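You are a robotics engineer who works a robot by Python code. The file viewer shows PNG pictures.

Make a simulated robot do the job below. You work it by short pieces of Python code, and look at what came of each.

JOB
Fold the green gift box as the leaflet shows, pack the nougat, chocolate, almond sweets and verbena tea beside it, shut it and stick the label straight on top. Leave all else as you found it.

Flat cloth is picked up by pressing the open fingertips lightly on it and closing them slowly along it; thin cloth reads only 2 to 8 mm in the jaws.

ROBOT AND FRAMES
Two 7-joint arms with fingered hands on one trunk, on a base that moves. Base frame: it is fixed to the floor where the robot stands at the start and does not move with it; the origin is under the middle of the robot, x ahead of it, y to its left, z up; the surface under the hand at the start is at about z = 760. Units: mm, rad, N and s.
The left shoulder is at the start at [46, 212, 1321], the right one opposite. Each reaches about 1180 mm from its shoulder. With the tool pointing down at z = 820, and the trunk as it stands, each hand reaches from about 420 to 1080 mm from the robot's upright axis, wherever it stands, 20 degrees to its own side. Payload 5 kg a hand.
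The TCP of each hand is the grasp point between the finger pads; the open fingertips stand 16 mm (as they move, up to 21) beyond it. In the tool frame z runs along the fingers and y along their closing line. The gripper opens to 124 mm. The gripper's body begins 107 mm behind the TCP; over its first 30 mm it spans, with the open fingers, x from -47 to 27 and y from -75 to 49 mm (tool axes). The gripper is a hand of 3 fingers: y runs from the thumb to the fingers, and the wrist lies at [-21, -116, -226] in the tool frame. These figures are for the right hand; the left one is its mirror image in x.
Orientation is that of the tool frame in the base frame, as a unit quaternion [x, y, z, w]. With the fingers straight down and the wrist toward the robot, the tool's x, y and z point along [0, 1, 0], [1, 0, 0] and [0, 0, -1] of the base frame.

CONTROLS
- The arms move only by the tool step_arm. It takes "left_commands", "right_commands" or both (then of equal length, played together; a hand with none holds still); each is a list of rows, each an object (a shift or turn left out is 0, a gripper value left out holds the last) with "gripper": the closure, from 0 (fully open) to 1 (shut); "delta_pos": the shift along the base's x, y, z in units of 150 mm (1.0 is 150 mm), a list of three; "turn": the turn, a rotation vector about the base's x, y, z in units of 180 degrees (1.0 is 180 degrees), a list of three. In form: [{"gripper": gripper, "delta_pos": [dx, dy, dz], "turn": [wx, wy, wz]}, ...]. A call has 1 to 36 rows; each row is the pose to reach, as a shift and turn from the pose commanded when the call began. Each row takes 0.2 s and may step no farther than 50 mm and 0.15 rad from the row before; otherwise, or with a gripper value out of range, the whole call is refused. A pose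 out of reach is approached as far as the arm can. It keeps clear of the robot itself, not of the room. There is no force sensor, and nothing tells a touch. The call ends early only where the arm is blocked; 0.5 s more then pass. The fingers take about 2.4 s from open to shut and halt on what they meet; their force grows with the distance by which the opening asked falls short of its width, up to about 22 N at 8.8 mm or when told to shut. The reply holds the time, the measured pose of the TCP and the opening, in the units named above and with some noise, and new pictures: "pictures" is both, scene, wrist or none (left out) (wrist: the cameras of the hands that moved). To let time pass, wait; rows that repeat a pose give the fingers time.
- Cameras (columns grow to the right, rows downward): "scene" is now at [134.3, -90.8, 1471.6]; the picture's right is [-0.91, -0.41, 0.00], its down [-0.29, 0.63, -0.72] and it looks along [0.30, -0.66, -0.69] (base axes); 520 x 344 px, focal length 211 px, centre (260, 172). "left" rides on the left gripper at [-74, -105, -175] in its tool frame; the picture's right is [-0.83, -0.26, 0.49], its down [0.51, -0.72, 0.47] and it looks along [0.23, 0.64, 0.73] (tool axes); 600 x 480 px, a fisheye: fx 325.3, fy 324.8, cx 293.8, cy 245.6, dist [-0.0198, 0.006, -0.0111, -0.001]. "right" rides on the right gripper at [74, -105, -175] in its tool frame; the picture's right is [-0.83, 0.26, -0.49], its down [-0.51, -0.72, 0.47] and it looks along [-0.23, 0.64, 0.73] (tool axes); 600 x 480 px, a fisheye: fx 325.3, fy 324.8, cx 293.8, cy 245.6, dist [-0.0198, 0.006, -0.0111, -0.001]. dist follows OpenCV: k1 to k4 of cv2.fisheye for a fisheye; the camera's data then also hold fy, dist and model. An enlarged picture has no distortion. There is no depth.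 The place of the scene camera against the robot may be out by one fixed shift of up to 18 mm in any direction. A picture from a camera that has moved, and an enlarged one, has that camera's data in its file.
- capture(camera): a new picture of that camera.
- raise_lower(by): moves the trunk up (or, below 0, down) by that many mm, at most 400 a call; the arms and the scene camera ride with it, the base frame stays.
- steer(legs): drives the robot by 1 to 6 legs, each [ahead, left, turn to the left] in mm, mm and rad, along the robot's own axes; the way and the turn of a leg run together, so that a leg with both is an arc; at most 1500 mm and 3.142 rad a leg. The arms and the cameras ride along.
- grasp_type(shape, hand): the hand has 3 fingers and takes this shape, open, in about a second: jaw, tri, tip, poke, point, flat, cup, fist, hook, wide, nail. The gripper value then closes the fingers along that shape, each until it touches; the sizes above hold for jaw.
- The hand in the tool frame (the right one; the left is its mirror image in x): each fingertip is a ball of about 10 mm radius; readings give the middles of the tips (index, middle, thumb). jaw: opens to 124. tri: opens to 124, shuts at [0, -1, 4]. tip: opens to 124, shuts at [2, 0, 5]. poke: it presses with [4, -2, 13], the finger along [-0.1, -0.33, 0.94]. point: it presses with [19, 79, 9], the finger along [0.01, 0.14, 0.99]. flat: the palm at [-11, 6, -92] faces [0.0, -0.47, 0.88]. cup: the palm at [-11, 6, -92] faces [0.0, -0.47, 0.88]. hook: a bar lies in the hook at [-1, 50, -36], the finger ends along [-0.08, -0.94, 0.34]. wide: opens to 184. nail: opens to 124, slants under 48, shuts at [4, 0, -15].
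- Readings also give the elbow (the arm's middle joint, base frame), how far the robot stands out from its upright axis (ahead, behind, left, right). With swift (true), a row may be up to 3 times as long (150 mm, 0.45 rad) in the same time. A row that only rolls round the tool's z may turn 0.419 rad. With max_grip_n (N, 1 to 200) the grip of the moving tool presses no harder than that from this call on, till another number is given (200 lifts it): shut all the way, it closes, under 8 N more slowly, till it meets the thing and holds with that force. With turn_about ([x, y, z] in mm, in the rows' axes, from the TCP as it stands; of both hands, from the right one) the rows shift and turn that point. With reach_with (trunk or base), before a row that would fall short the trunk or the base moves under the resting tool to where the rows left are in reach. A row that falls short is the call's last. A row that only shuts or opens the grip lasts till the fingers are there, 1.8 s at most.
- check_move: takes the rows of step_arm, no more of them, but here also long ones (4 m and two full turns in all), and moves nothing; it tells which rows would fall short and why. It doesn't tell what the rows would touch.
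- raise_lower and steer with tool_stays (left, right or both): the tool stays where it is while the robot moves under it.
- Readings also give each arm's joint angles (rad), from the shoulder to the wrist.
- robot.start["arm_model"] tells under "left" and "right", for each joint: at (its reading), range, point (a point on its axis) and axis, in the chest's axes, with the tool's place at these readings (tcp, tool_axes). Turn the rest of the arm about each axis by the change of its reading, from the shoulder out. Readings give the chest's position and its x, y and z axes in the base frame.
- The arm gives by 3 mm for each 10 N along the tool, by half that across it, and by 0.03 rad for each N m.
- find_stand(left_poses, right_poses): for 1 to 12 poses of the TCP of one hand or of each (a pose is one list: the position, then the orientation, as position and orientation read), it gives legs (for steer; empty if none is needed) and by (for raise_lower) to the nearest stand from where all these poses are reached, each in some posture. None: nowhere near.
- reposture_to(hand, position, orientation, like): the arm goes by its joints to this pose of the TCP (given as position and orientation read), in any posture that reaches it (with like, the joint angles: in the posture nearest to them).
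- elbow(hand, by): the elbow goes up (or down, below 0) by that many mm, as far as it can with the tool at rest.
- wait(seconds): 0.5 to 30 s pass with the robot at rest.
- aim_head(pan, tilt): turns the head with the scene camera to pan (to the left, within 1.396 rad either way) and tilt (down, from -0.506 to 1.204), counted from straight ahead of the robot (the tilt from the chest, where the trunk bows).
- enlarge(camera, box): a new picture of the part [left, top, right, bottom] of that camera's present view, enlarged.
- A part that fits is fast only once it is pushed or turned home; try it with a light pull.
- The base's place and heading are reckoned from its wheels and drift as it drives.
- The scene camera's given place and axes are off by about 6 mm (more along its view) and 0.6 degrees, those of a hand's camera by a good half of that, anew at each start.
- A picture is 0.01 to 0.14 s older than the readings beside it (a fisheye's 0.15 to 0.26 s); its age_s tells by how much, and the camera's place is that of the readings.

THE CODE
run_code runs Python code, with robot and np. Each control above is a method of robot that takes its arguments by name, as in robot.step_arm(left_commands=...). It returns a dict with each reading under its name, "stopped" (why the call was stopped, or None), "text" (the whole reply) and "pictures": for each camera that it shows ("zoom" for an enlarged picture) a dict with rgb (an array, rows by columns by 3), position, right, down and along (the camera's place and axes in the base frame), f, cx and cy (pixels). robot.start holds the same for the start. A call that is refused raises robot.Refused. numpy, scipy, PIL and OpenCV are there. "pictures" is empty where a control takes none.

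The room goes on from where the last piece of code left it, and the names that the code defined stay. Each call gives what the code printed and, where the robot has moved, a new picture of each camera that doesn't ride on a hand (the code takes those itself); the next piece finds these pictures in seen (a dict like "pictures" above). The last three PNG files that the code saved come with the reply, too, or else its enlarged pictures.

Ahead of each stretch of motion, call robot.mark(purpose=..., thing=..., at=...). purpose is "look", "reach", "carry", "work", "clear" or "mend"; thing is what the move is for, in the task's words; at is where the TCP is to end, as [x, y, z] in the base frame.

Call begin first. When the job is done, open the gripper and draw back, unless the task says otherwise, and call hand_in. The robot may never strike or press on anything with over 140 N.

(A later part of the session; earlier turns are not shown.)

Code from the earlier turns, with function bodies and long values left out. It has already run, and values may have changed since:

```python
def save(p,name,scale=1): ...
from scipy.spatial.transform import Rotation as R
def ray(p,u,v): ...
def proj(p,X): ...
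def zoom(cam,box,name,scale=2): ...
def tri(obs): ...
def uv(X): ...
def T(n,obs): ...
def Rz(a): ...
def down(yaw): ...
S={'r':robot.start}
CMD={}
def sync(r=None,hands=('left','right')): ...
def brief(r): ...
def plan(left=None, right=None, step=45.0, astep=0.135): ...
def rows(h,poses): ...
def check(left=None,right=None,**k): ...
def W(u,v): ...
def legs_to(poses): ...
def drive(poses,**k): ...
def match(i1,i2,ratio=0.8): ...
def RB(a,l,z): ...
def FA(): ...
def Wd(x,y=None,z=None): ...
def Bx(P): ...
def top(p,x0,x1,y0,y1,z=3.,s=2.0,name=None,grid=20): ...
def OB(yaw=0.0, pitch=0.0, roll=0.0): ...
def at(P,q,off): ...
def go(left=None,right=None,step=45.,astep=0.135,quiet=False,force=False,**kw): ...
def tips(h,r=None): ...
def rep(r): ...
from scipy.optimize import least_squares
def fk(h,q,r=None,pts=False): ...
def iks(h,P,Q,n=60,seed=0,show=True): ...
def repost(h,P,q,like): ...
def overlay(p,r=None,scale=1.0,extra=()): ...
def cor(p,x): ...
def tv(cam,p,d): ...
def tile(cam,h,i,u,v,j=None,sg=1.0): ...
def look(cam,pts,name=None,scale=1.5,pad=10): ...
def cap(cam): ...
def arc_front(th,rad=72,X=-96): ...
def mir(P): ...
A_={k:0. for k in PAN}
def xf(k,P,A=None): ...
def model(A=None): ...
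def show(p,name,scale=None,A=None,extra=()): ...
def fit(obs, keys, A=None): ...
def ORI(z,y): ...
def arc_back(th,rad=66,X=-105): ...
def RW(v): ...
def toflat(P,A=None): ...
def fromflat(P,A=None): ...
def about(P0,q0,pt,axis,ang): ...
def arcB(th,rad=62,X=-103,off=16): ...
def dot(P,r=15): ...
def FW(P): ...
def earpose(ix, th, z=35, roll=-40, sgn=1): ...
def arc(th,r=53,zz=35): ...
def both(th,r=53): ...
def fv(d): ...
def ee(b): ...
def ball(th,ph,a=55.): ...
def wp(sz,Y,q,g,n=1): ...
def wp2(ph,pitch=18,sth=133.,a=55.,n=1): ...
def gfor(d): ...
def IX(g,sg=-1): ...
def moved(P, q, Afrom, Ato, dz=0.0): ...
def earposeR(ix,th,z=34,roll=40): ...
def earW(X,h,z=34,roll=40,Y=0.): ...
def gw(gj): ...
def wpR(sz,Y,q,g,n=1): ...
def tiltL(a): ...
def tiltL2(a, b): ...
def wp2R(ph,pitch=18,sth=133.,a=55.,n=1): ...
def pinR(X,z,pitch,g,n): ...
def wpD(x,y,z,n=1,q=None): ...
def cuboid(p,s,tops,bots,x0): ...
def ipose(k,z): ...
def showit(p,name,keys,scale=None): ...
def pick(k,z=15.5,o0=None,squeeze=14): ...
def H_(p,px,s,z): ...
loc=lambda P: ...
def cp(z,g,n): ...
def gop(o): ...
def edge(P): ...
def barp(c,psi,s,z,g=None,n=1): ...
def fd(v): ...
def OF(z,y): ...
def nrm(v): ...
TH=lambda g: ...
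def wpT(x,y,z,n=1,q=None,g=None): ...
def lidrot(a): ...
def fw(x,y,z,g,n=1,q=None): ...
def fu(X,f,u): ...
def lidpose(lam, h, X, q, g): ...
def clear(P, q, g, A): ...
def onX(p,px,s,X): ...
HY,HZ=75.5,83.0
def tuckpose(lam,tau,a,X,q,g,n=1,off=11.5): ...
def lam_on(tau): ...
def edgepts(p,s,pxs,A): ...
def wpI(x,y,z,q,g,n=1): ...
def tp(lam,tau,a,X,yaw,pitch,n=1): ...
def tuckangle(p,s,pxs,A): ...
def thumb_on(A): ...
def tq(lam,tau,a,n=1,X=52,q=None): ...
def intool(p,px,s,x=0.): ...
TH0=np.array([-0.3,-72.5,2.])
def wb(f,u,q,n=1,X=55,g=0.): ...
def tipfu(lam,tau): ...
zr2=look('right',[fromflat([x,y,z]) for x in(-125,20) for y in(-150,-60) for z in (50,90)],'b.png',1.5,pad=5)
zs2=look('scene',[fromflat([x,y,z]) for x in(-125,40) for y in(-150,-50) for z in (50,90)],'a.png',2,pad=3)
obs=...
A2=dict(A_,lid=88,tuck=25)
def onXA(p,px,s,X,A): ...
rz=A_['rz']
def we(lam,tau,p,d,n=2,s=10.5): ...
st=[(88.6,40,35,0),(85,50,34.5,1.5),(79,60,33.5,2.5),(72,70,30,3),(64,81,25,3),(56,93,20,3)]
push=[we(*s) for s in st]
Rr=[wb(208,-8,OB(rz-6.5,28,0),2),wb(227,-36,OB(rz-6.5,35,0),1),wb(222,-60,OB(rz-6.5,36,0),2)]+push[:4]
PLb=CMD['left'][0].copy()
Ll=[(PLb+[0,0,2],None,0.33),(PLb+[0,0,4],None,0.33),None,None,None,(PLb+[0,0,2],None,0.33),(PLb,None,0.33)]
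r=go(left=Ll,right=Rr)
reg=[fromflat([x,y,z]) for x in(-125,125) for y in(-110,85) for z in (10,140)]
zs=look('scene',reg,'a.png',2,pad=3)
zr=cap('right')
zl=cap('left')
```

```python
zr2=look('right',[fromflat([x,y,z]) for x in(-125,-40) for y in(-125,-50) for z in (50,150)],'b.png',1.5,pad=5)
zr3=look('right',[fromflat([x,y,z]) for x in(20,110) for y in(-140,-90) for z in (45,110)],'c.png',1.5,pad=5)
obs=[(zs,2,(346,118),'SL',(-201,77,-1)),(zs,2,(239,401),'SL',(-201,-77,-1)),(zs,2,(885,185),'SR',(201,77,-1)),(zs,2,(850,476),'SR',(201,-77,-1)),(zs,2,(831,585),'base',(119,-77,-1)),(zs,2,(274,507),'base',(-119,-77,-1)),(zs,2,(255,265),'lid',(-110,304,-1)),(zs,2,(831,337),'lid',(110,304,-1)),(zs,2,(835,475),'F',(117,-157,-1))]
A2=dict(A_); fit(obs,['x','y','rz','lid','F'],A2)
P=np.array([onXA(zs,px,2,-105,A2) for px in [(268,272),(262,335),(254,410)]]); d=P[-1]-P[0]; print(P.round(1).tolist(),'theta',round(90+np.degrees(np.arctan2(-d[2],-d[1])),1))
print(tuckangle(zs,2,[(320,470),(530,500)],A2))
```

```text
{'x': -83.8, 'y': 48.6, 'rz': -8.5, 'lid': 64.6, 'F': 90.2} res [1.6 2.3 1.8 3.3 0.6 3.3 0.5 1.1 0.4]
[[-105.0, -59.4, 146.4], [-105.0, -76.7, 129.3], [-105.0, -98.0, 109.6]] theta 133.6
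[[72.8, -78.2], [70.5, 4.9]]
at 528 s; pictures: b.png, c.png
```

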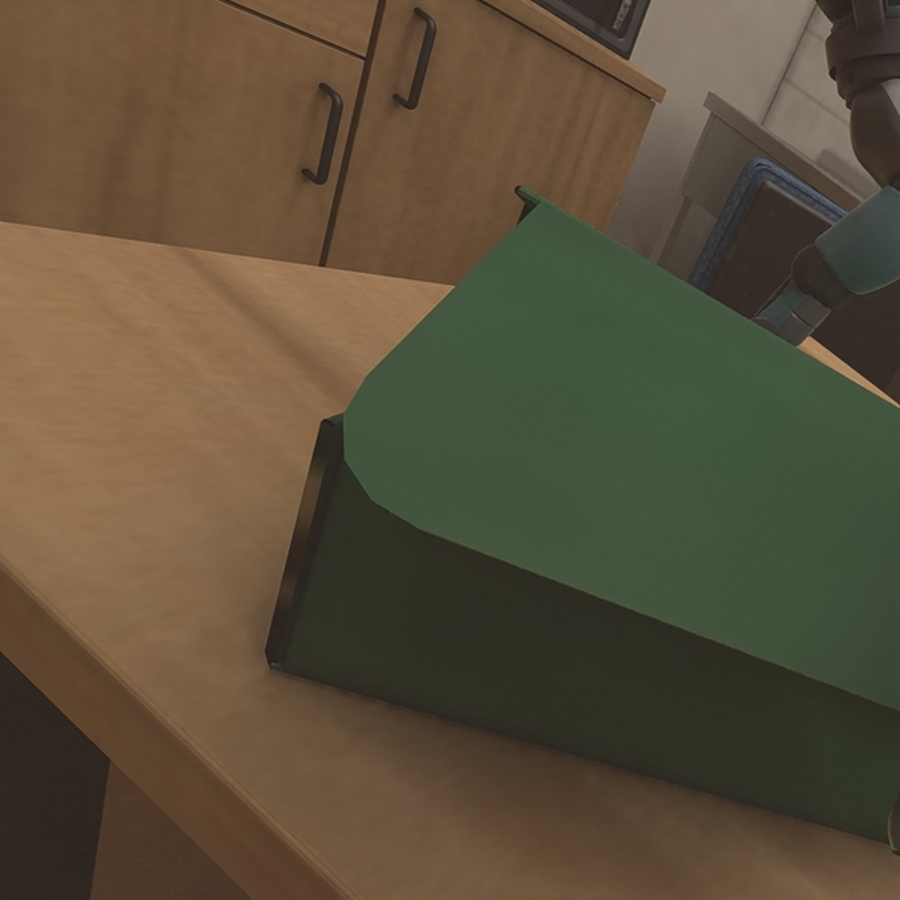

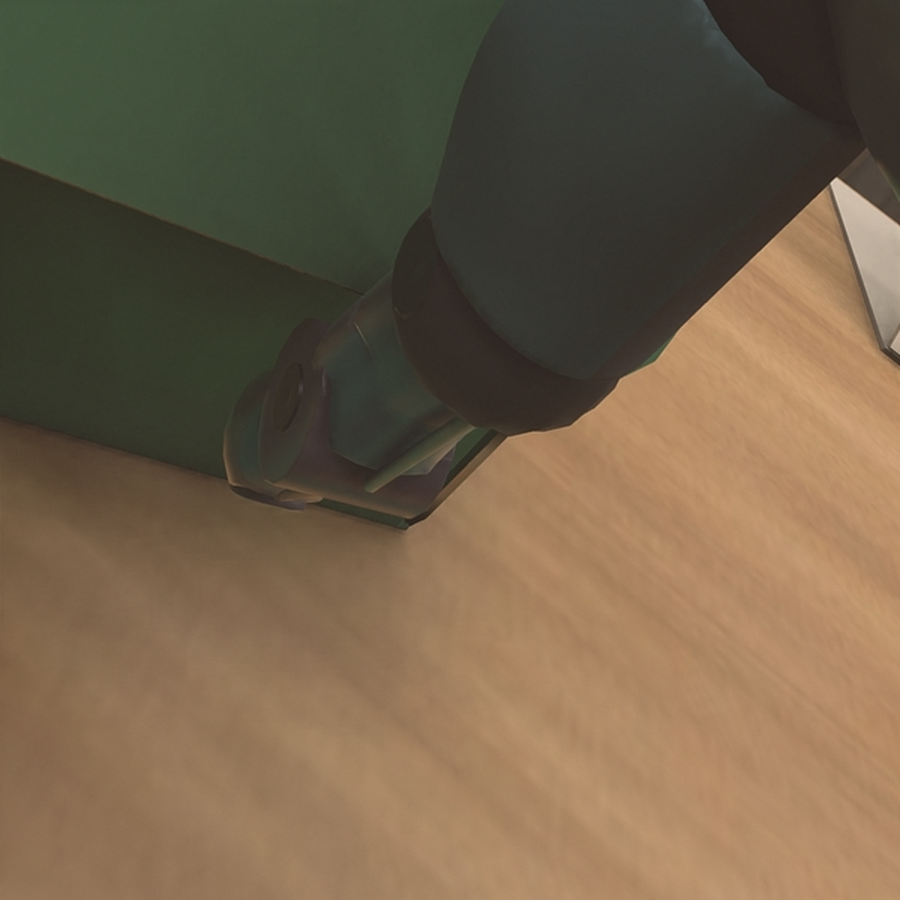

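```python
P0,q0=CMD['right']; tip0=tipfu(64.6,70.5); c0=FW(fu(55,*tip0)+[0,2,0])
def rel(tip,dp,n=2,g=0.):
    Rr_=R.from_rotvec(fv([1,0,0])*np.radians(dp)); return (c0+Rr_.apply(P0-c0)+fv([0,-(tip[0]-tip0[0]),tip[1]-tip0[1]]),Rr_*q0,g,n)
Rr=[rel(tipfu(60,80),-3),rel(tipfu(55,93)-[1,0],-6,3),rel(tipfu(55,80),-6,1),rel(tipfu(55,68)+[1,0],-6,1),rel(tipfu(55,58)+[6,0],-6,1)]
Rr+=[wb(214,46,OB(rz-6.5,24,0),1),wb(210,88,OB(rz-6.5,26,0),3,g=0.3)]
for w in Rr: print(toflat(Bx(w[0]+w[1].apply(TH(w[2])))).round(1),toflat(Bx(w[0]+w[1].apply(IX(w[2],1)))).round(1))
robot.mark(purpose='work',thing='gift box tuck',at=Rr[-1][0].tolist())
r=go(right=Rr)
print(toflat(tips('left')).round(1),toflat(tips('right')).round(1),r['left_fingertips'],r['right_fingertips'])
A_.update(lid=55,tuck=58)
reg=[fromflat([x,y,z]) for x in(-125,125) for y in(-110,85) for z in (10,160)]
zs=look('scene',reg,'a.png',2,pad=3)
zr=cap('right'); show(zr,'c.png')
zl=cap('left'); show(zl,'b.png')
```

```text
[  55.1 -103.4   58.4] [ 60.   23.5 122.4]
[ 55.1 -89.2  63.4] [ 60.   41.  120.7]
[  55.1 -103.5   74. ] [ 60.   26.7 131.2]
[  55.1 -114.3   86.2] [ 60.   15.8 143.4]
[  55.1 -125.5   97.7] [ 60.    4.7 155. ]
[  55.1 -137.4  125.8] [ 60.8  -7.3 183.1]
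[  55.  -134.5  169. ] [ 56.8 -38.6 215. ]
t 531.4
 left: tcp [-69.6, 133.9, 79.6] err [0.7, -1.3, 3.1] aerr 0.3 open 123.6 tips [[-3.6, 119.2, 75.3], [2.5, 143.1, 73.0], [-140.9, 140.3, 78.4]] elb [-356.0, -200.0, 409.0] j [1.21, 0.34, -1.28, 0.86, 1.81, -1.24, -1.32]
 right: tcp [-39.4, -50.3, 198.1] err [0.8, 0.6, 2.3] aerr 0.5 open 94.7 tips [[-33.5, -0.2, 216.2], [-9.6, -5.1, 218.1], [-53.1, -99.0, 169.1]] elb [297.0, -424.0, 184.0] j [0.5, 0.28, -0.98, 2.09, -0.58, -1.68, 1.12]
[[ 69.3  86.   75.3]
 [ 71.5 110.5  73. ]
 [-69.6  85.1  78.4]] [[  58.6  -36.7  216.2]
 [  83.1  -37.8  218.1]
 [  55.  -137.4  169.1]] [[-7.9, 67.1, 4.9], [16.6, 70.9, 4.6], [-0.3, -71.6, 1.6]] [[8.1, 52.7, 5.2], [-16.3, 55.2, 4.2], [-0.2, -58.2, 4.3]]
at 532 s; pictures: scene, a.png, c.png, b.png
```

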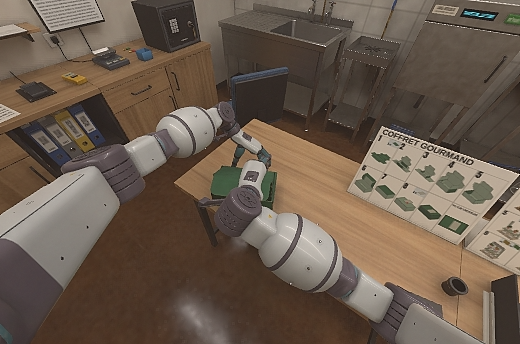

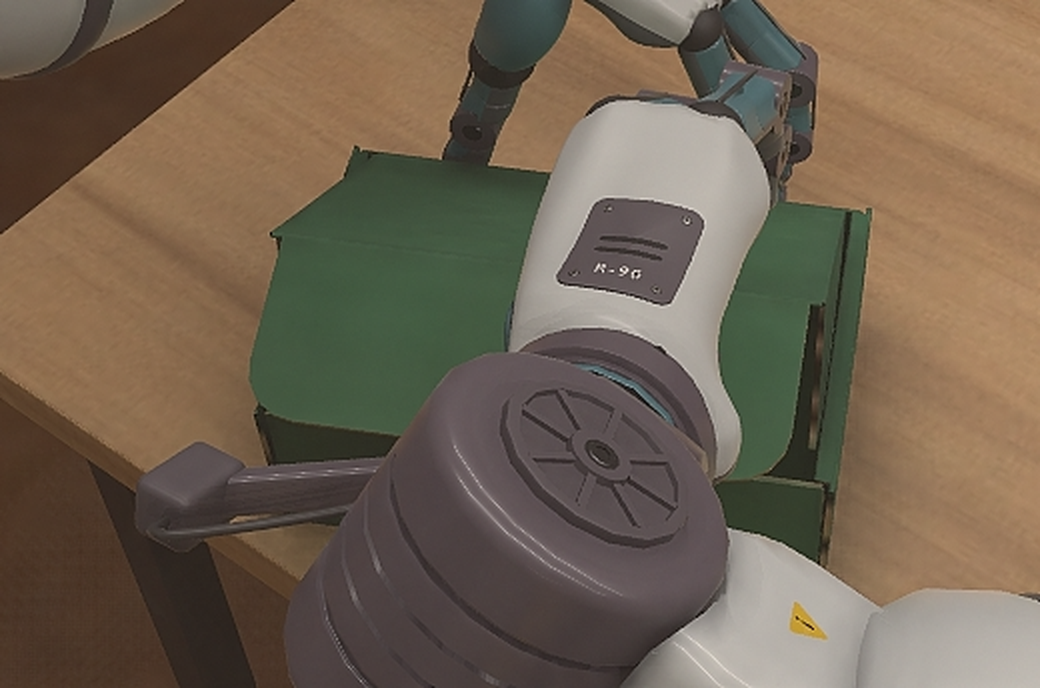

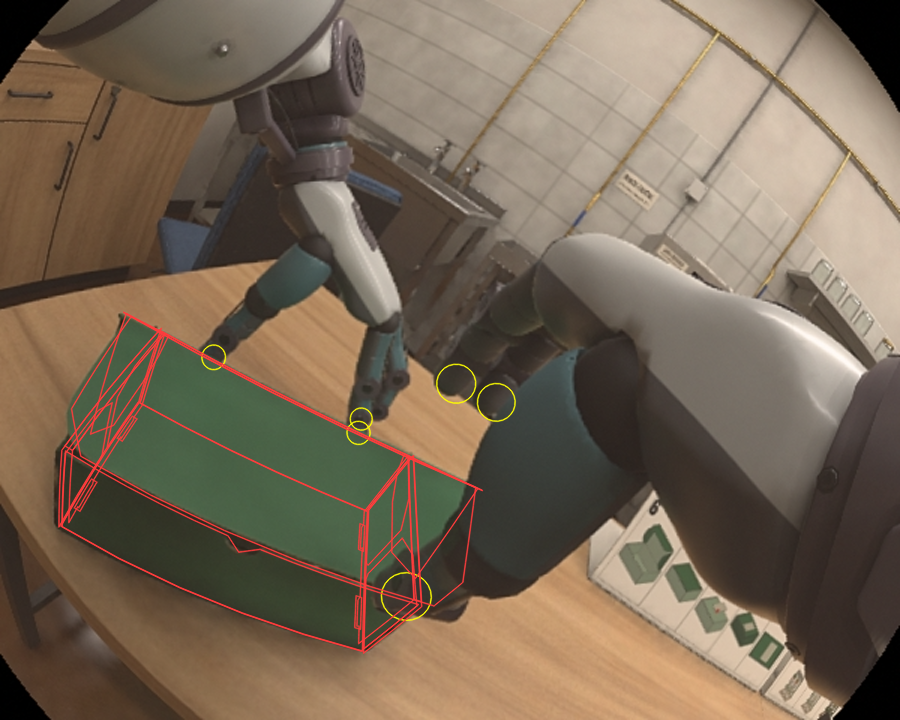

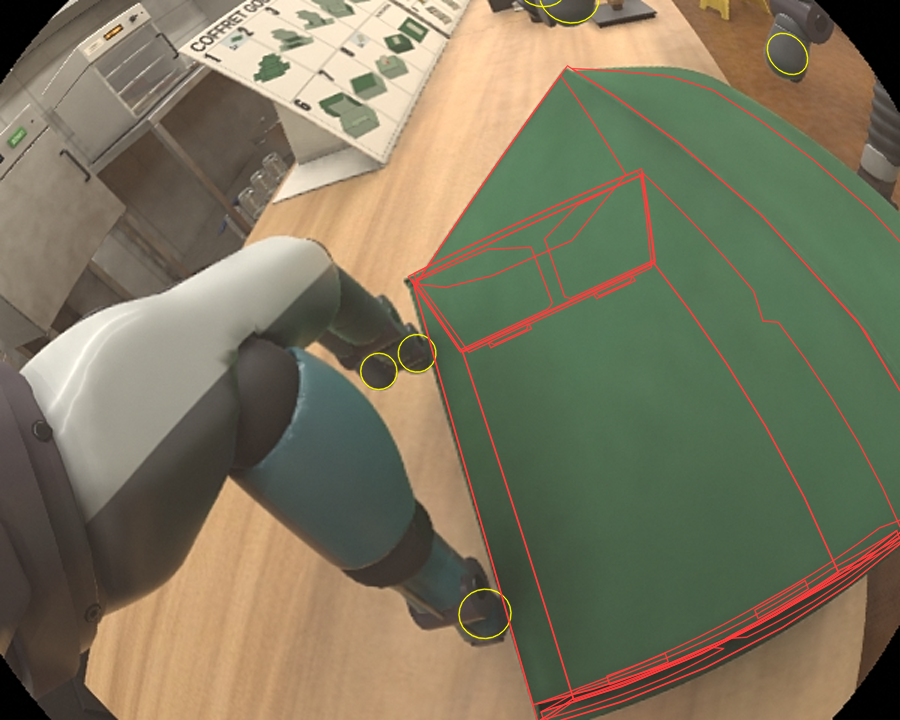

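```python
gT=0.45
def wf(lam,tau,a,p,d,n=2,g=None):
    g=gT if g is None else g; w=tuckpose(lam,tau,a,55,OB(rz-6,p,0),g,n); return (w[0]+fv([0,d,-2]),)+w[1:]
st=[(55,48,58,26,0,3),(55,60,57,25,1,1),(55,75,55,22,2.5,2),(55.5,90,52,17,4,2),(56,100,50,14,5,2),(56.5,107,48,12.5,5,2)]
Rr=[wf(*s) for s in st]
for s,w in zip(st,Rr):
    c=toflat(Bx(w[0]+w[1].apply([8.5,70-60*gT,4.7])))+[0,0,2]; L=np.radians(s[0])
    print(s,toflat(Bx(w[0]+w[1].apply(TH(gT)))).round(1),c.round(1),'finger over lid',round((c[2]-HZ)*np.sin(L)-(HY-c[1])*np.cos(L)-11,1))
robot.mark(purpose='work',thing='gift box tuck',at=Rr[-1][0].tolist())
r=go(right=Rr)
print(toflat(tips('left')).round(1),toflat(tips('right')).round(1),r['left_fingertips'],r['right_fingertips'])
A_.update(lid=56.5,tuck=107)
reg=[fromflat([x,y,z]) for x in(-125,125) for y in(-90,85) for z in (10,160)]
zs=look('scene',reg,'a.png',2,pad=3)
zr=cap('right'); show(zr,'c.png')
zr2=look('right',[fromflat([x,y,z]) for x in(-125,20) for y in(-85,-45) for z in (70,170)],'b.png',1.5,pad=5)
```

```text
(55, 48, 58, 26, 0, 3) [  55.  -104.8  164. ] [ 54.6 -24.7 203.5] finger over lid 30.3
(55, 60, 57, 25, 1, 1) [  55.  -101.3  152.2] [ 54.6 -20.5 190.3] finger over lid 21.8
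(55, 75, 55, 22, 2.5, 2) [ 55.  -92.8 139.3] [ 54.8 -10.2 173.2] finger over lid 13.7
(55.5, 90, 52, 17, 4, 2) [ 55.  -81.4 128.5] [ 55.1   3.6 155.1] finger over lid 7.6
(56, 100, 50, 14, 5, 2) [ 55.  -73.  122.8] [ 55.2  13.1 144.9] finger over lid 5.4
(56.5, 107, 48, 12.5, 5, 2) [ 55.  -67.6 119.9] [ 55.3  19.  139.8] finger over lid 5.2
t 534.5
 left: tcp [-69.6, 133.8, 79.8] err [0.7, -1.4, 3.3] aerr 0.3 open 125.3 tips [[-0.7, 119.2, 76.3], [2.5, 143.0, 73.2], [-140.9, 140.2, 78.6]] elb [-356.0, -200.0, 409.0] j [1.21, 0.34, -1.28, 0.86, 1.81, -1.24, -1.32]
 right: tcp [-31.7, 10.2, 136.1] err [-0.7, -1.4, 3.0] aerr 0.3 open 69.0 tips [[-27.2, 54.4, 140.1], [-5.4, 47.5, 140.7], [-43.5, -32.0, 123.0]] elb [285.0, -399.0, 196.0] j [0.54, 0.25, -0.85, 1.89, -0.29, -1.59, 1.07]
[[ 72.2  86.4  76.3]
 [ 71.5 110.4  73.2]
 [-69.6  85.   78.6]] [[ 56.2  18.3 140.1]
 [ 78.8  14.9 140.7]
 [ 53.8 -69.7 123. ]] [[-7.6, 70.0, 4.0], [16.6, 70.9, 4.6], [-0.3, -71.6, 1.6]] [[7.1, 43.7, 5.4], [-15.8, 42.8, 4.6], [0.5, -45.7, 3.5]]
at 534 s; pictures: scene, a.png, c.png, b.png
```

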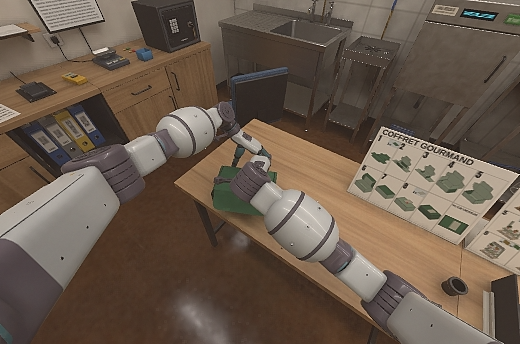

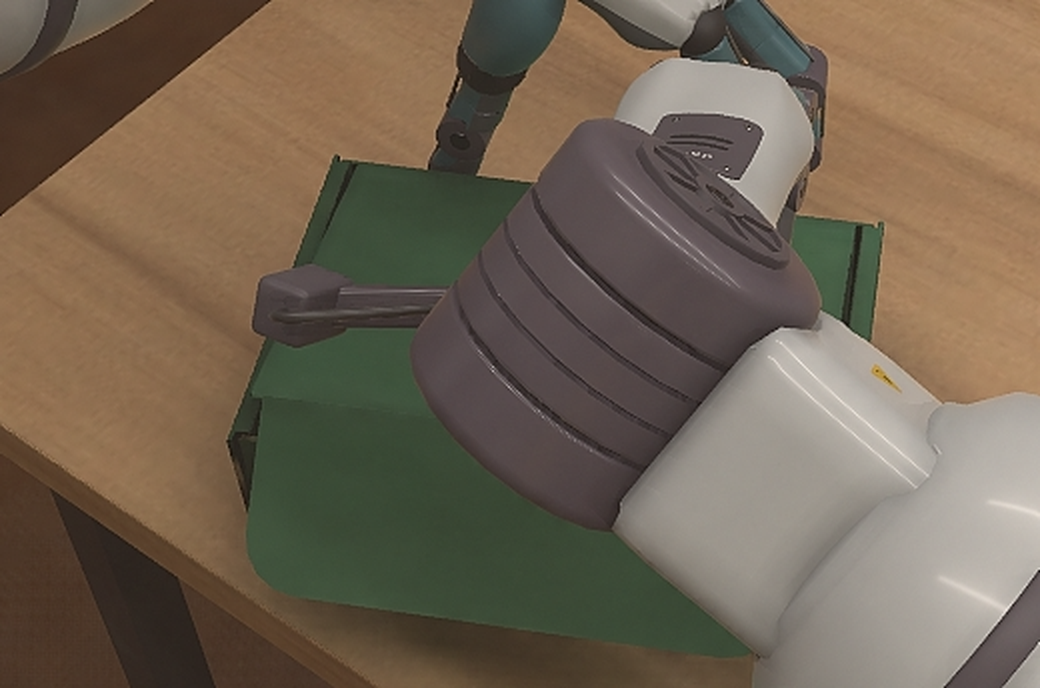

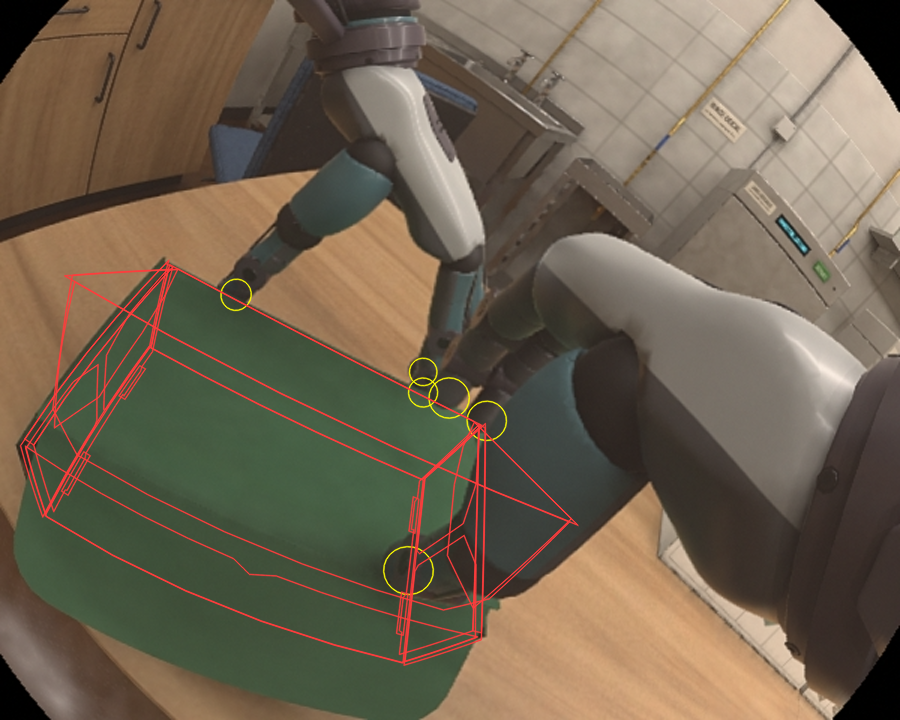

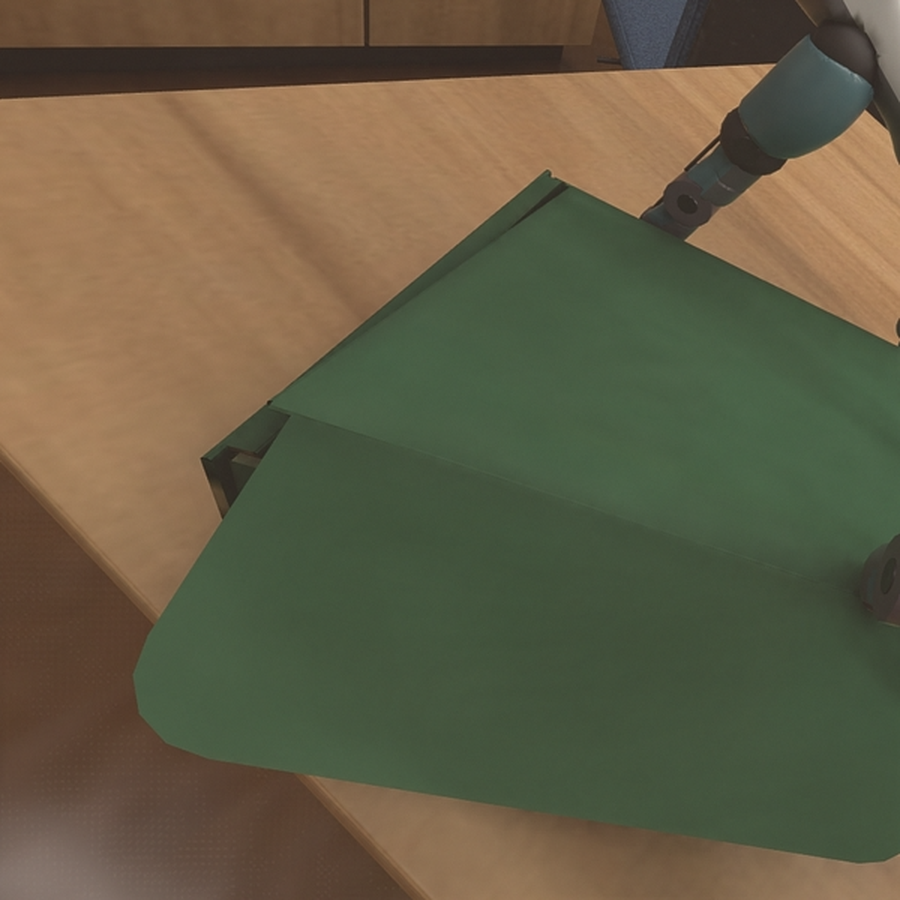

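```python
obs=[(zs,2,(336,156),'SL',(-201,77,-1)),(zs,2,(227,442),'SL',(-201,-77,-1)),(zs,2,(885,224),'SR',(201,77,-1)),(zs,2,(251,396),'lid',(-110,304,-1)),(zs,2,(356,163),'lid',(-110,156,-1)),
(zr2,1.5,(548,171),'SL',(-201,77,-1)),(zr2,1.5,(201,459),'SL',(-201,-77,-1)),(zr2,1.5,(270,405),'lid',(-110,304,-1)),(zr2,1.5,(569,187),'lid',(-110,156,-1)),(zr2,1.5,(235,459),'F',(-117,-157,-1)),(zr,1.5,(497,603),'lid',(110,304,-1)),(zr,1.5,(486,638),'SR',(201,-77,-1))]
A2=dict(A_,lid=80,tuck=56); fit(obs,['x','y','rz','lid','F'],A2)
for p,s,pxs,X in ((zr2,1.5,[(290,416),(225,515),(151,627)],-105),(zs,2,[(263,402),(255,460),(247,525)],-105),(zr,1.5,[(484,615),(468,655),(452,690)],105)):
    P=np.array([onXA(p,px,s,X,A2) for px in pxs]); d=P[-1]-P[0]; print(P.round(1).tolist(),'theta',round(90+np.degrees(np.arctan2(-d[2],-d[1])),1))
print(tuckangle(zr2,1.5,[(230,762),(550,812),(840,860)],A2))
thumb_on(dict(A2,tuck=55)); print(toflat(tips('left'),A2).round(1)); print('edge',edge(fromflat([-120,-77,0],A2)))
```

```text
{'x': -85.7, 'y': 46.2, 'rz': -8.4, 'lid': 80.3, 'F': 91.0} res [1.7 1.3 3.1 0.7 1.2 0.7 1.5 1.  1.  0.5 2.4 1.8]
[[-105.0, -72.2, 108.8], [-105.0, -91.0, 92.9], [-105.0, -110.7, 76.5]] theta 129.9
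[[-105.0, -70.3, 105.8], [-105.0, -88.4, 92.4], [-105.0, -107.8, 76.4]] theta 128.2
[[105.0, -74.0, 104.7], [105.0, -92.1, 92.6], [105.0, -108.7, 80.3]] theta 125.1
[[49.6, -78.8], [50.2, -9.4], [50.1, 77.5]]
thumb [ 53.2 -71.2 123. ] a -10.1 off 11.2 crease [ -0.  -70.4 107.9] tip [   0.  -123.1   54.6] wall top [ 50.  -74.1  84. ]
[[ 73.5  84.7  76.3]
 [ 73.1 108.7  73.2]
 [-68.3  85.   78.6]]
edge 17.09633978936229
at 534 s; pictures: none, as the robot has not moved
```

```python
A_.update(x=-85.9,y=45.0,rz=-8.4,lid=80.3,tuck=49,F=91); rz=A_['rz']
FI=[np.array([8.3,70.5,4.6]),np.array([-16.2,71.3,4.8])]
Rf=np.array([fv([1,0,0]),fv([0,1,0]),fv([0,0,1])])  # rows: flat axes in base
def fing(b,q,lam):
    L=np.radians(lam); out=[]
    for F_ in FI:
        c=b+Rf@q.apply(F_-TH0); f,u=HY-c[1],c[2]-HZ; out.append((u*np.sin(L)-f*np.cos(L),f*np.sin(L)+u*np.cos(L),c))
    return min(out,key=lambda o:o[0])
def hp(fb,ub,n,lam,h,clr,X=68,dY=0.,rows=2,x0=(40,20,15)):
    b=fu(X,fb,ub)
    def f(x):
        q=OB(rz+x[0],x[1],x[2]); d,hh,c=fing(b,q,lam); z=Rf@q.apply([0,0.02,1])
        return [d-11-clr,hh-h,np.degrees(np.arctan2(z[1],-z[2]))-n]
    s=least_squares(f,x0); q=OB(rz+s.x[0],s.x[1],s.x[2])
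    hp.last=(s.x.round(1),np.abs(s.fun).max().round(2),fing(b,q,lam)[2].round())
    return (FW(b+[0,dY,-2.5])-q.apply(TH0),q,0.,rows)
def ball(lam,tau,n,s):
    N=np.radians(n); return tipfu(lam,tau)+11*np.array([np.cos(N),-np.sin(N)])+s*np.array([-np.sin(N),-np.cos(N)])
st=[(80.3,49,25,10,112,0),(77,58,23,10,108,1.5),(71.5,68,19,9.5,103,3),(65,78,15,9,97,4),(58,88,12,8.5,91,5),(52,98,10,8,87,5),(49.5,106,9,8,85,5)]
push=[]
PLh=np.array(S['r']['left_position']); qLh=R.from_quat(S['r']['left_orientation'])
LB=[(PLh+qLh.apply(o),r_) for o,r_ in (([-74,-105,-175],25),([5,0,-125],38),([-5,45,-100],18),([-9,75,-45],14),([21,-116,-226],58),([0,-45,-90],22),([10,-55,-170],48))]
def handgap(P,q):
    T=[([8,71,4],11),([-16,71,4],11),([8,80,-45],14),([-16,80,-45],14),([-4,45,-100],28),([-5,0,-125],38),([74,-105,-175],25),([-21,-116,-226],58),([-10,-55,-170],48)]
    return round(min(np.linalg.norm(P+q.apply(o)-c)-a-b_ for o,a in T for c,b_ in LB))
for lam,tau,n,s,h,dY in st:
    w=hp(*ball(lam,tau,n,s),n,lam,h,2.5,dY=dY); push.append(w)
    Tt=[(TH0*(1-t)+np.array([-3,-42,-90])*t,10+12*t) for t in (0.5,0.75,1)]+[(np.array([-5,0,-125]),35),(np.array([-4,45,-100]),25)]
    G=Wd(xf('lid',[(x,304) for x in np.linspace(-110,110,45)],dict(A_,lid=lam)))
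    print(lam,tau,ball(lam,tau,n,s).round(1),hp.last,'crease gap',[round(np.linalg.norm(G-(w[0]+w[1].apply(o)),axis=1).min()-r_) for o,r_ in Tt],'hands',handgap(*w[:2]))
appr=[hp(200,30,18,80.3,95,45,X=60,rows=3),hp(227,-8,24,80.3,120,18,X=66,rows=1),hp(222,-35,25,80.3,122,5,rows=2)]; print(hp.last)
check(right=appr+push)
```

```text
80.3 49 [209.7 -36.3] (array([32.2, 29.5,  3.1]), np.float64(0.0), array([ -6., -33., 115.])) crease gap [55, 54, 60, 65, 59] hands 96
77 58 [203.5 -33.2] (array([31.6, 30.1,  8.7]), np.float64(0.0), array([ -5., -27., 120.])) crease gap [49, 44, 48, 53, 52] hands 87
71.5 68 [196.4 -22.6] (array([31.1, 28.6, 13.8]), np.float64(0.0), array([ -5., -18., 128.])) crease gap [43, 35, 36, 41, 46] hands 72
65 78 [187.6  -8.9] (array([31.3, 25.8, 16. ]), np.float64(0.0), array([ -7.,  -7., 136.])) crease gap [38, 27, 26, 34, 43] hands 55
58 88 [176.4   5.6] (array([32.8, 22.3, 14.5]), np.float64(0.0), array([-11.,   5., 143.])) crease gap [34, 20, 19, 31, 42] hands 37
52 98 [163.6  16.4] (array([36.3, 19.8, 11.9]), np.float64(0.0), array([-19.,  15., 147.])) crease gap [31, 15, 13, 28, 41] hands 23
49.5 106 [153.3  18.2] (array([40.2, 19.7, 10.9]), np.float64(0.0), array([-26.,  20., 148.])) crease gap [28, 9, 6, 26, 40] hands 16
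(array([28.8, 30.5,  7. ]), np.float64(0.17), array([  0., -42., 119.]))
every row is in reach
right fingertips at the last pose, as now bent (base frame): [[558.0, -1051.0, 899.0], [541.0, -1035.0, 895.0], [611.0, -984.0, 869.0]]
at 534 s; pictures: scene
```

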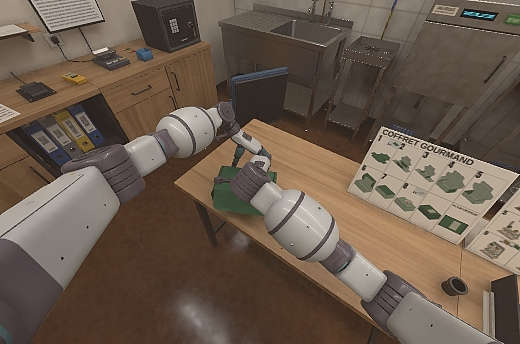

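```python
st=[(80.3,49,25,10,112,0),(77,58,23,10,108,1.5),(71.5,68,19,9.5,103,3),(65,78,16,9,98,4),(58,88,13,8.5,93,5),(52,98,12,8,90,5),(49.5,106,12,8,88,5)]
push=[hp(*ball(lam,tau,n,s),n,lam,h,2.5,dY=dY) for lam,tau,n,s,h,dY in st]
robot.mark(purpose='work',thing='gift box tuck',at=push[-1][0].tolist())
r=go(right=appr+push)
print(toflat(tips('left')).round(1),toflat(tips('right')).round(1),r['left_fingertips'],r['right_fingertips'])
A_.update(lid=49.5,tuck=106)
reg=[fromflat([x,y,z]) for x in(-125,125) for y in(-90,85) for z in (10,170)]
zs=look('scene',reg,'a.png',2,pad=3)
zr=cap('right'); show(zr,'c.png')
zr2=look('right',[fromflat([x,y,z]) for x in(-125,80) for y in(-85,-40) for z in (70,170)],'b.png',1.5,pad=5)
```

```text
t 540.2
 left: tcp [-69.6, 135.0, 79.1] err [0.6, -0.3, 2.6] aerr 0.3 open 115.3 tips [[-2.5, 120.1, 74.9], [2.5, 144.2, 72.5], [-140.9, 141.3, 77.9]] elb [-358.0, -202.0, 410.0] j [1.22, 0.34, -1.31, 0.86, 1.83, -1.23, -1.32]
 right: tcp [-66.2, 18.2, 128.0] err [-0.4, -1.5, 2.0] aerr 0.6 open 117.7 tips [[-109.4, 70.2, 149.6], [-91.5, 85.6, 147.0], [-30.2, -37.9, 101.3]] elb [451.0, -346.0, 303.0] j [0.78, 0.63, -1.13, 1.86, 0.34, -0.69, 0.75]
[[ 71.5  86.4  74.9]
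 [ 72.9 111.   72.5]
 [-68.5  87.3  77.9]] [[-27.   21.5 149.6]
 [-11.5  39.3 147. ]
 [ 67.2 -73.9 101.3]] [[-8.0, 68.2, 4.8], [16.6, 70.9, 4.6], [-0.3, -71.6, 1.6]] [[7.9, 70.4, 4.5], [-15.7, 72.6, 5.0], [-0.3, -71.8, 1.4]]
at 543 s; pictures: scene, a.png, c.png, b.png
```

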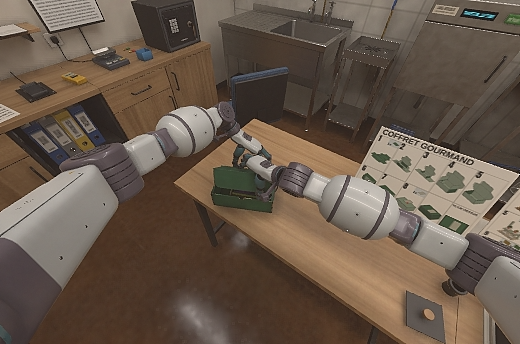

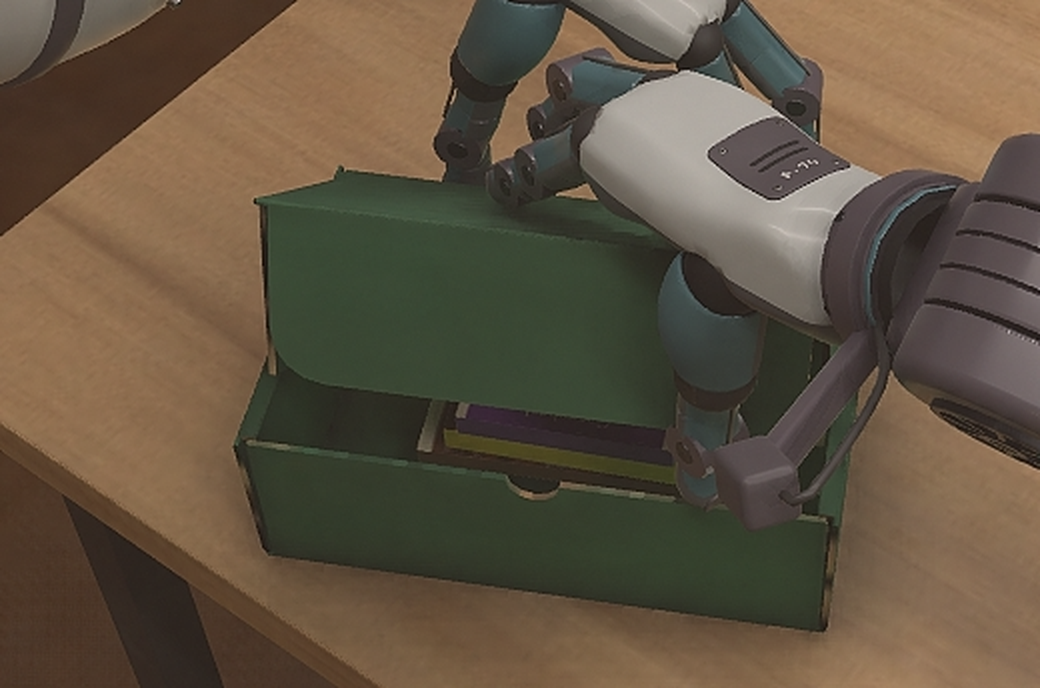

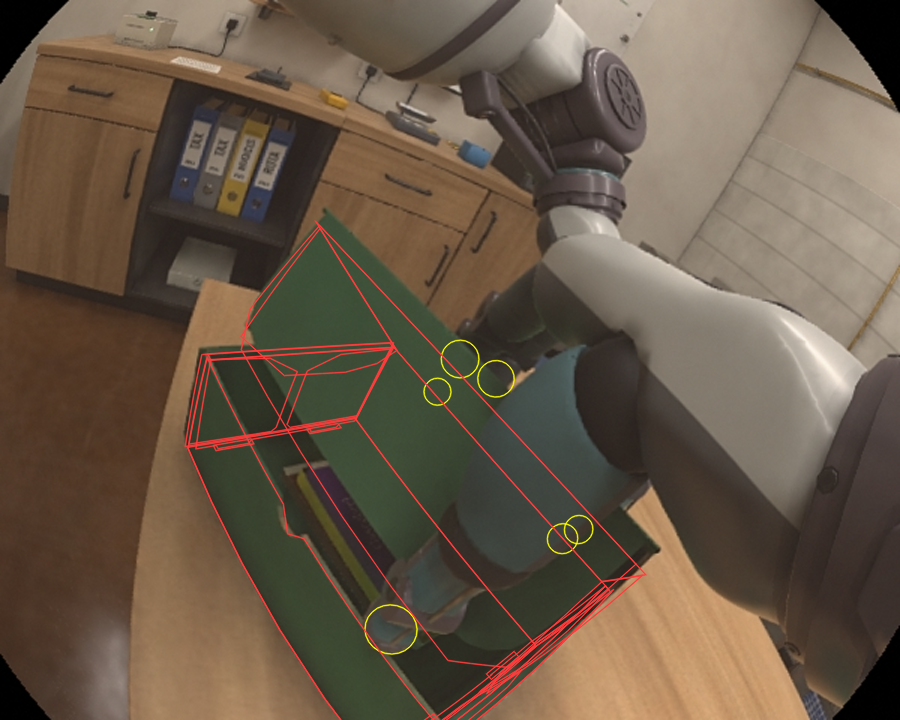

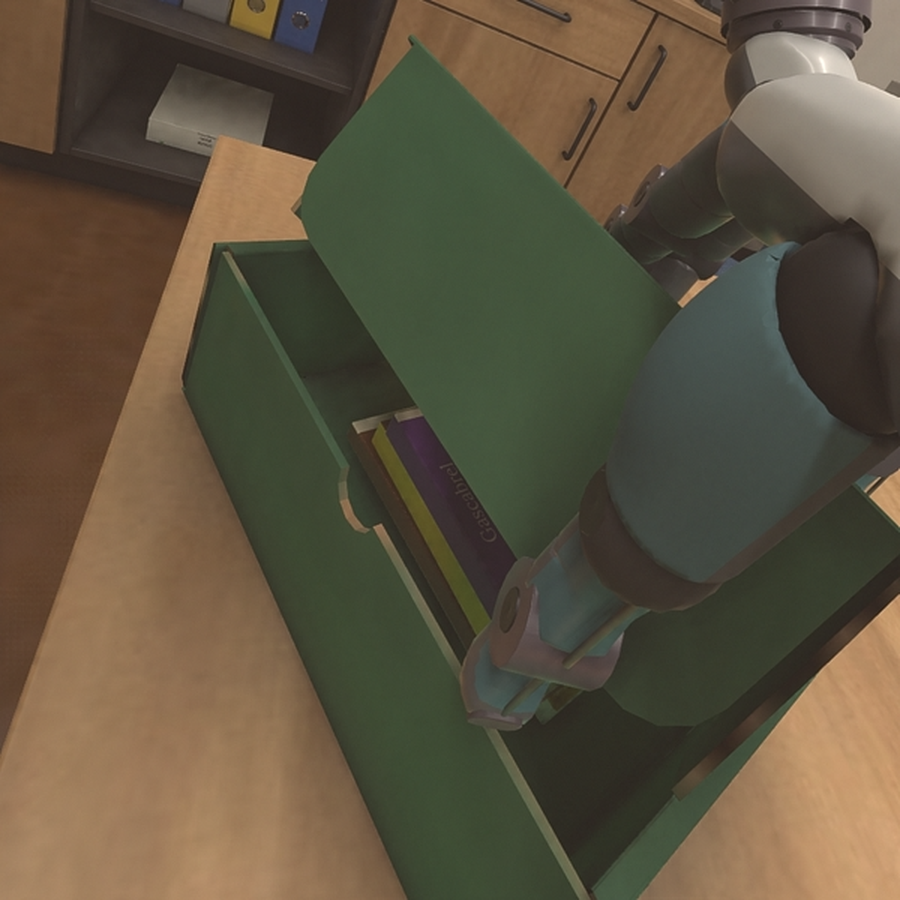

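```python
obs=[(zs,2,(340,167),'SL',(-201,77,-1)),(zs,2,(234,446),'SL',(-201,-77,-1)),(zs,2,(268,554),'base',(-119,-77,-1)),(zs,2,(824,630),'base',(119,-77,-1)),(zs,2,(254,201),'lid',(-110,304,-1)),(zs,2,(826,520),'F',(117,-157,-1)),(zs,2,(246,444),'F',(-117,-157,-1)),
(zr2,1.5,(215,244),'SL',(-201,-77,-1)),(zr2,1.5,(410,37),'lid',(-110,304,-1)),(zr2,1.5,(183,387),'base',(-119,-77,-1)),(zr2,1.5,(225,254),'F',(-117,-157,-1)),(zr,1.5,(660,550),'lid',(110,304,-1))]
A2=dict(A_); fit(obs,['x','y','rz','lid','F'],A2)
print(tuckangle(zr2,1.5,[(322,260),(420,410),(510,550)],A2),tuckangle(zs,2,[(330,386),(660,426)],A2))
for tau in (108,112): thumb_on(dict(A2,tuck=tau))
print(toflat(tips('left'),A2).round(1)); b=toflat(tips('right'),A2); L=np.radians(A2['lid'])
for c in b[:2]: print('finger d,h',round((c[2]-HZ)*np.sin(L)-(HY-c[1])*np.cos(L),1),round((HY-c[1])*np.sin(L)+(c[2]-HZ)*np.cos(L),1))
print('cmd ball',toflat(Bx(CMD['right'][0]+CMD['right'][1].apply(TH0)),A2).round(1))
```

```text
{'x': -87.7, 'y': 48.1, 'rz': -8.2, 'lid': 47.2, 'F': 90.7} res [1.3 0.5 2.5 2.1 1.9 1.6 1.3 2.1 2.5 3.1 0.8 0.4]
[[108.7, -73.9], [108.7, -4.2], [108.2, 45.4]] [[109.9, -80.0], [110.1, 51.3]]
thumb [ 69.1 -77.  101.3] a 93.0 off 5.4 crease [ -0.  -33.1 183.5] tip [ -0.  -64.6 115.5] wall top [ 50.  -74.6  84. ]
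thumb [ 69.1 -77.  101.3] a 92.4 off 11.9 crease [ -0.  -33.1 183.5] tip [  0.  -59.7 113.4] wall top [ 50.  -74.6  84. ]
[[ 74.1  83.3  74.9]
 [ 75.7 107.9  72.5]
 [-65.9  84.7  77.9]]
finger d,h 10.4 86.9
finger d,h 20.5 72.1
cmd ball [ 70.  -75.4  98.3]
at 543 s; pictures: none, as the robot has not moved
```

```python
A_.update(x=-87.9,y=45.9,rz=-8.2,lid=47.2,tuck=109,F=90.7); rz=A_['rz']
t=toflat(tips('right')); print(t.round(1),toflat(Bx(CMD['right'][0]+CMD['right'][1].apply(TH0))).round(1))
def hx(fb,ub,n,lam,xi,clr,X=69.5,dY=0.,rows=2,x0=(40,15,5)):
    b=fu(X,fb,ub)
    def f(x):
        q=OB(rz+x[0],x[1],x[2]); d,hh,c=fing(b,q,lam); z=Rf@q.apply([0,0.02,1])
        return [d-11-clr,(b+Rf@q.apply(FI[0]-TH0))[0]-xi,np.degrees(np.arctan2(z[1],-z[2]))-n]
    s=least_squares(f,x0); q=OB(rz+s.x[0],s.x[1],s.x[2]); d,hh,c=fing(b,q,lam)
    w=(FW(b+[0,dY,-2.5])-q.apply(TH0),q,0.,rows)
    Tt=[(TH0*(1-t)+np.array([-3,-42,-90])*t,10+12*t) for t in (0.25,0.5,0.75,1)]; G=Wd(xf('lid',[(x,304) for x in np.linspace(-110,110,45)],dict(A_,lid=lam)))
    print(lam,s.x.round(1),'h',round(hh),c.round(),'crease gap',[round(np.linalg.norm(G-(w[0]+w[1].apply(o)),axis=1).min()-r_) for o,r_ in Tt],'hands',handgap(*w[:2]))
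    return w
xi=t[0][0]+0.5
low=[hx(151.5,18,12,51,xi,-1,dY=1.5),hx(152.5,17.5,12,55,xi,-1.5,dY=1.5),hx(153,17,13,59,xi,-1.5,dY=1.5),hx(153,17,14,63,xi-1,-1.5,dY=1.5),hx(153.5,17,15,67.5,xi-2,-1.5,dY=1.5),hx(164,21,15,70,xi,-1,dY=0)]
robot.mark(purpose='work',thing='gift box lid',at=low[-1][0].tolist())
r=go(right=low)
print(toflat(tips('left')).round(1),toflat(tips('right')).round(1),r['left_fingertips'],r['right_fingertips'])
A_.update(lid=70,tuck=102)
zs=look('scene',reg,'a.png',2,pad=3)
zr=cap('right'); show(zr,'c.png')
zr2=look('right',[fromflat([x,y,z]) for x in(-125,80) for y in(-85,-40) for z in (60,150)],'b.png',1.5,pad=5)
```

```text
[[-24.8  21.  149.6]
 [ -9.3  38.8 147. ]
 [ 69.  -74.7 101.3]] [ 69.9 -73.1  98.3]
51 [38.6 14.9  1. ] h 71 [-24.  27. 135.] crease gap [50, 27, 11, 12] hands 18
55 [38.2 12.3 -2.3] h 65 [-24.  28. 128.] crease gap [41, 18, 5, 13] hands 19
59 [37.9 10.4 -6.4] h 61 [-24.  29. 122.] crease gap [31, 10, 4, 17] hands 22
63 [ 38.4   8.7 -10.2] h 58 [-25.  29. 118.] crease gap [21, 2, 6, 23] hands 26
67.5 [ 38.9   7.1 -13.7] h 56 [-26.  28. 113.] crease gap [11, -1, 12, 30] hands 26
70 [ 37.8   5.9 -15.3] h 63 [-24.  19. 114.] crease gap [13, 11, 24, 42] hands 35
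t 547.1
 left: tcp [-70.3, 133.7, 78.7] err [-0.1, -1.5, 2.2] aerr 0.4 open 125.8 tips [[0.9, 116.9, 76.5], [1.7, 142.8, 72.0], [-141.2, 139.2, 77.7]] elb [-355.0, -202.0, 409.0] j [1.22, 0.34, -1.31, 0.86, 1.83, -1.23, -1.32]
 right: tcp [-68.7, 11.0, 113.5] err [-0.8, 0.5, 2.6] aerr 0.6 open 115.9 tips [[-109.1, 69.5, 116.3], [-89.6, 82.1, 120.9], [-32.9, -47.1, 103.0]] elb [377.0, -297.0, 299.0] j [0.88, 0.46, -1.24, 1.85, 0.16, -1.27, 0.73]
[[ 77.8  82.9  76.5]
 [ 74.9 108.7  72. ]
 [-66.   84.8  77.7]] [[-24.4  20.3 116.3]
 [ -6.8  35.6 120.9]
 [ 67.7 -84.3 103. ]] [[-9.6, 72.6, 2.8], [16.6, 70.9, 4.6], [-1.3, -71.0, 1.6]] [[7.9, 70.6, 3.2], [-15.7, 72.6, 5.0], [-2.1, -69.0, 3.4]]
at 550 s; pictures: scene, a.png, c.png, b.png
```

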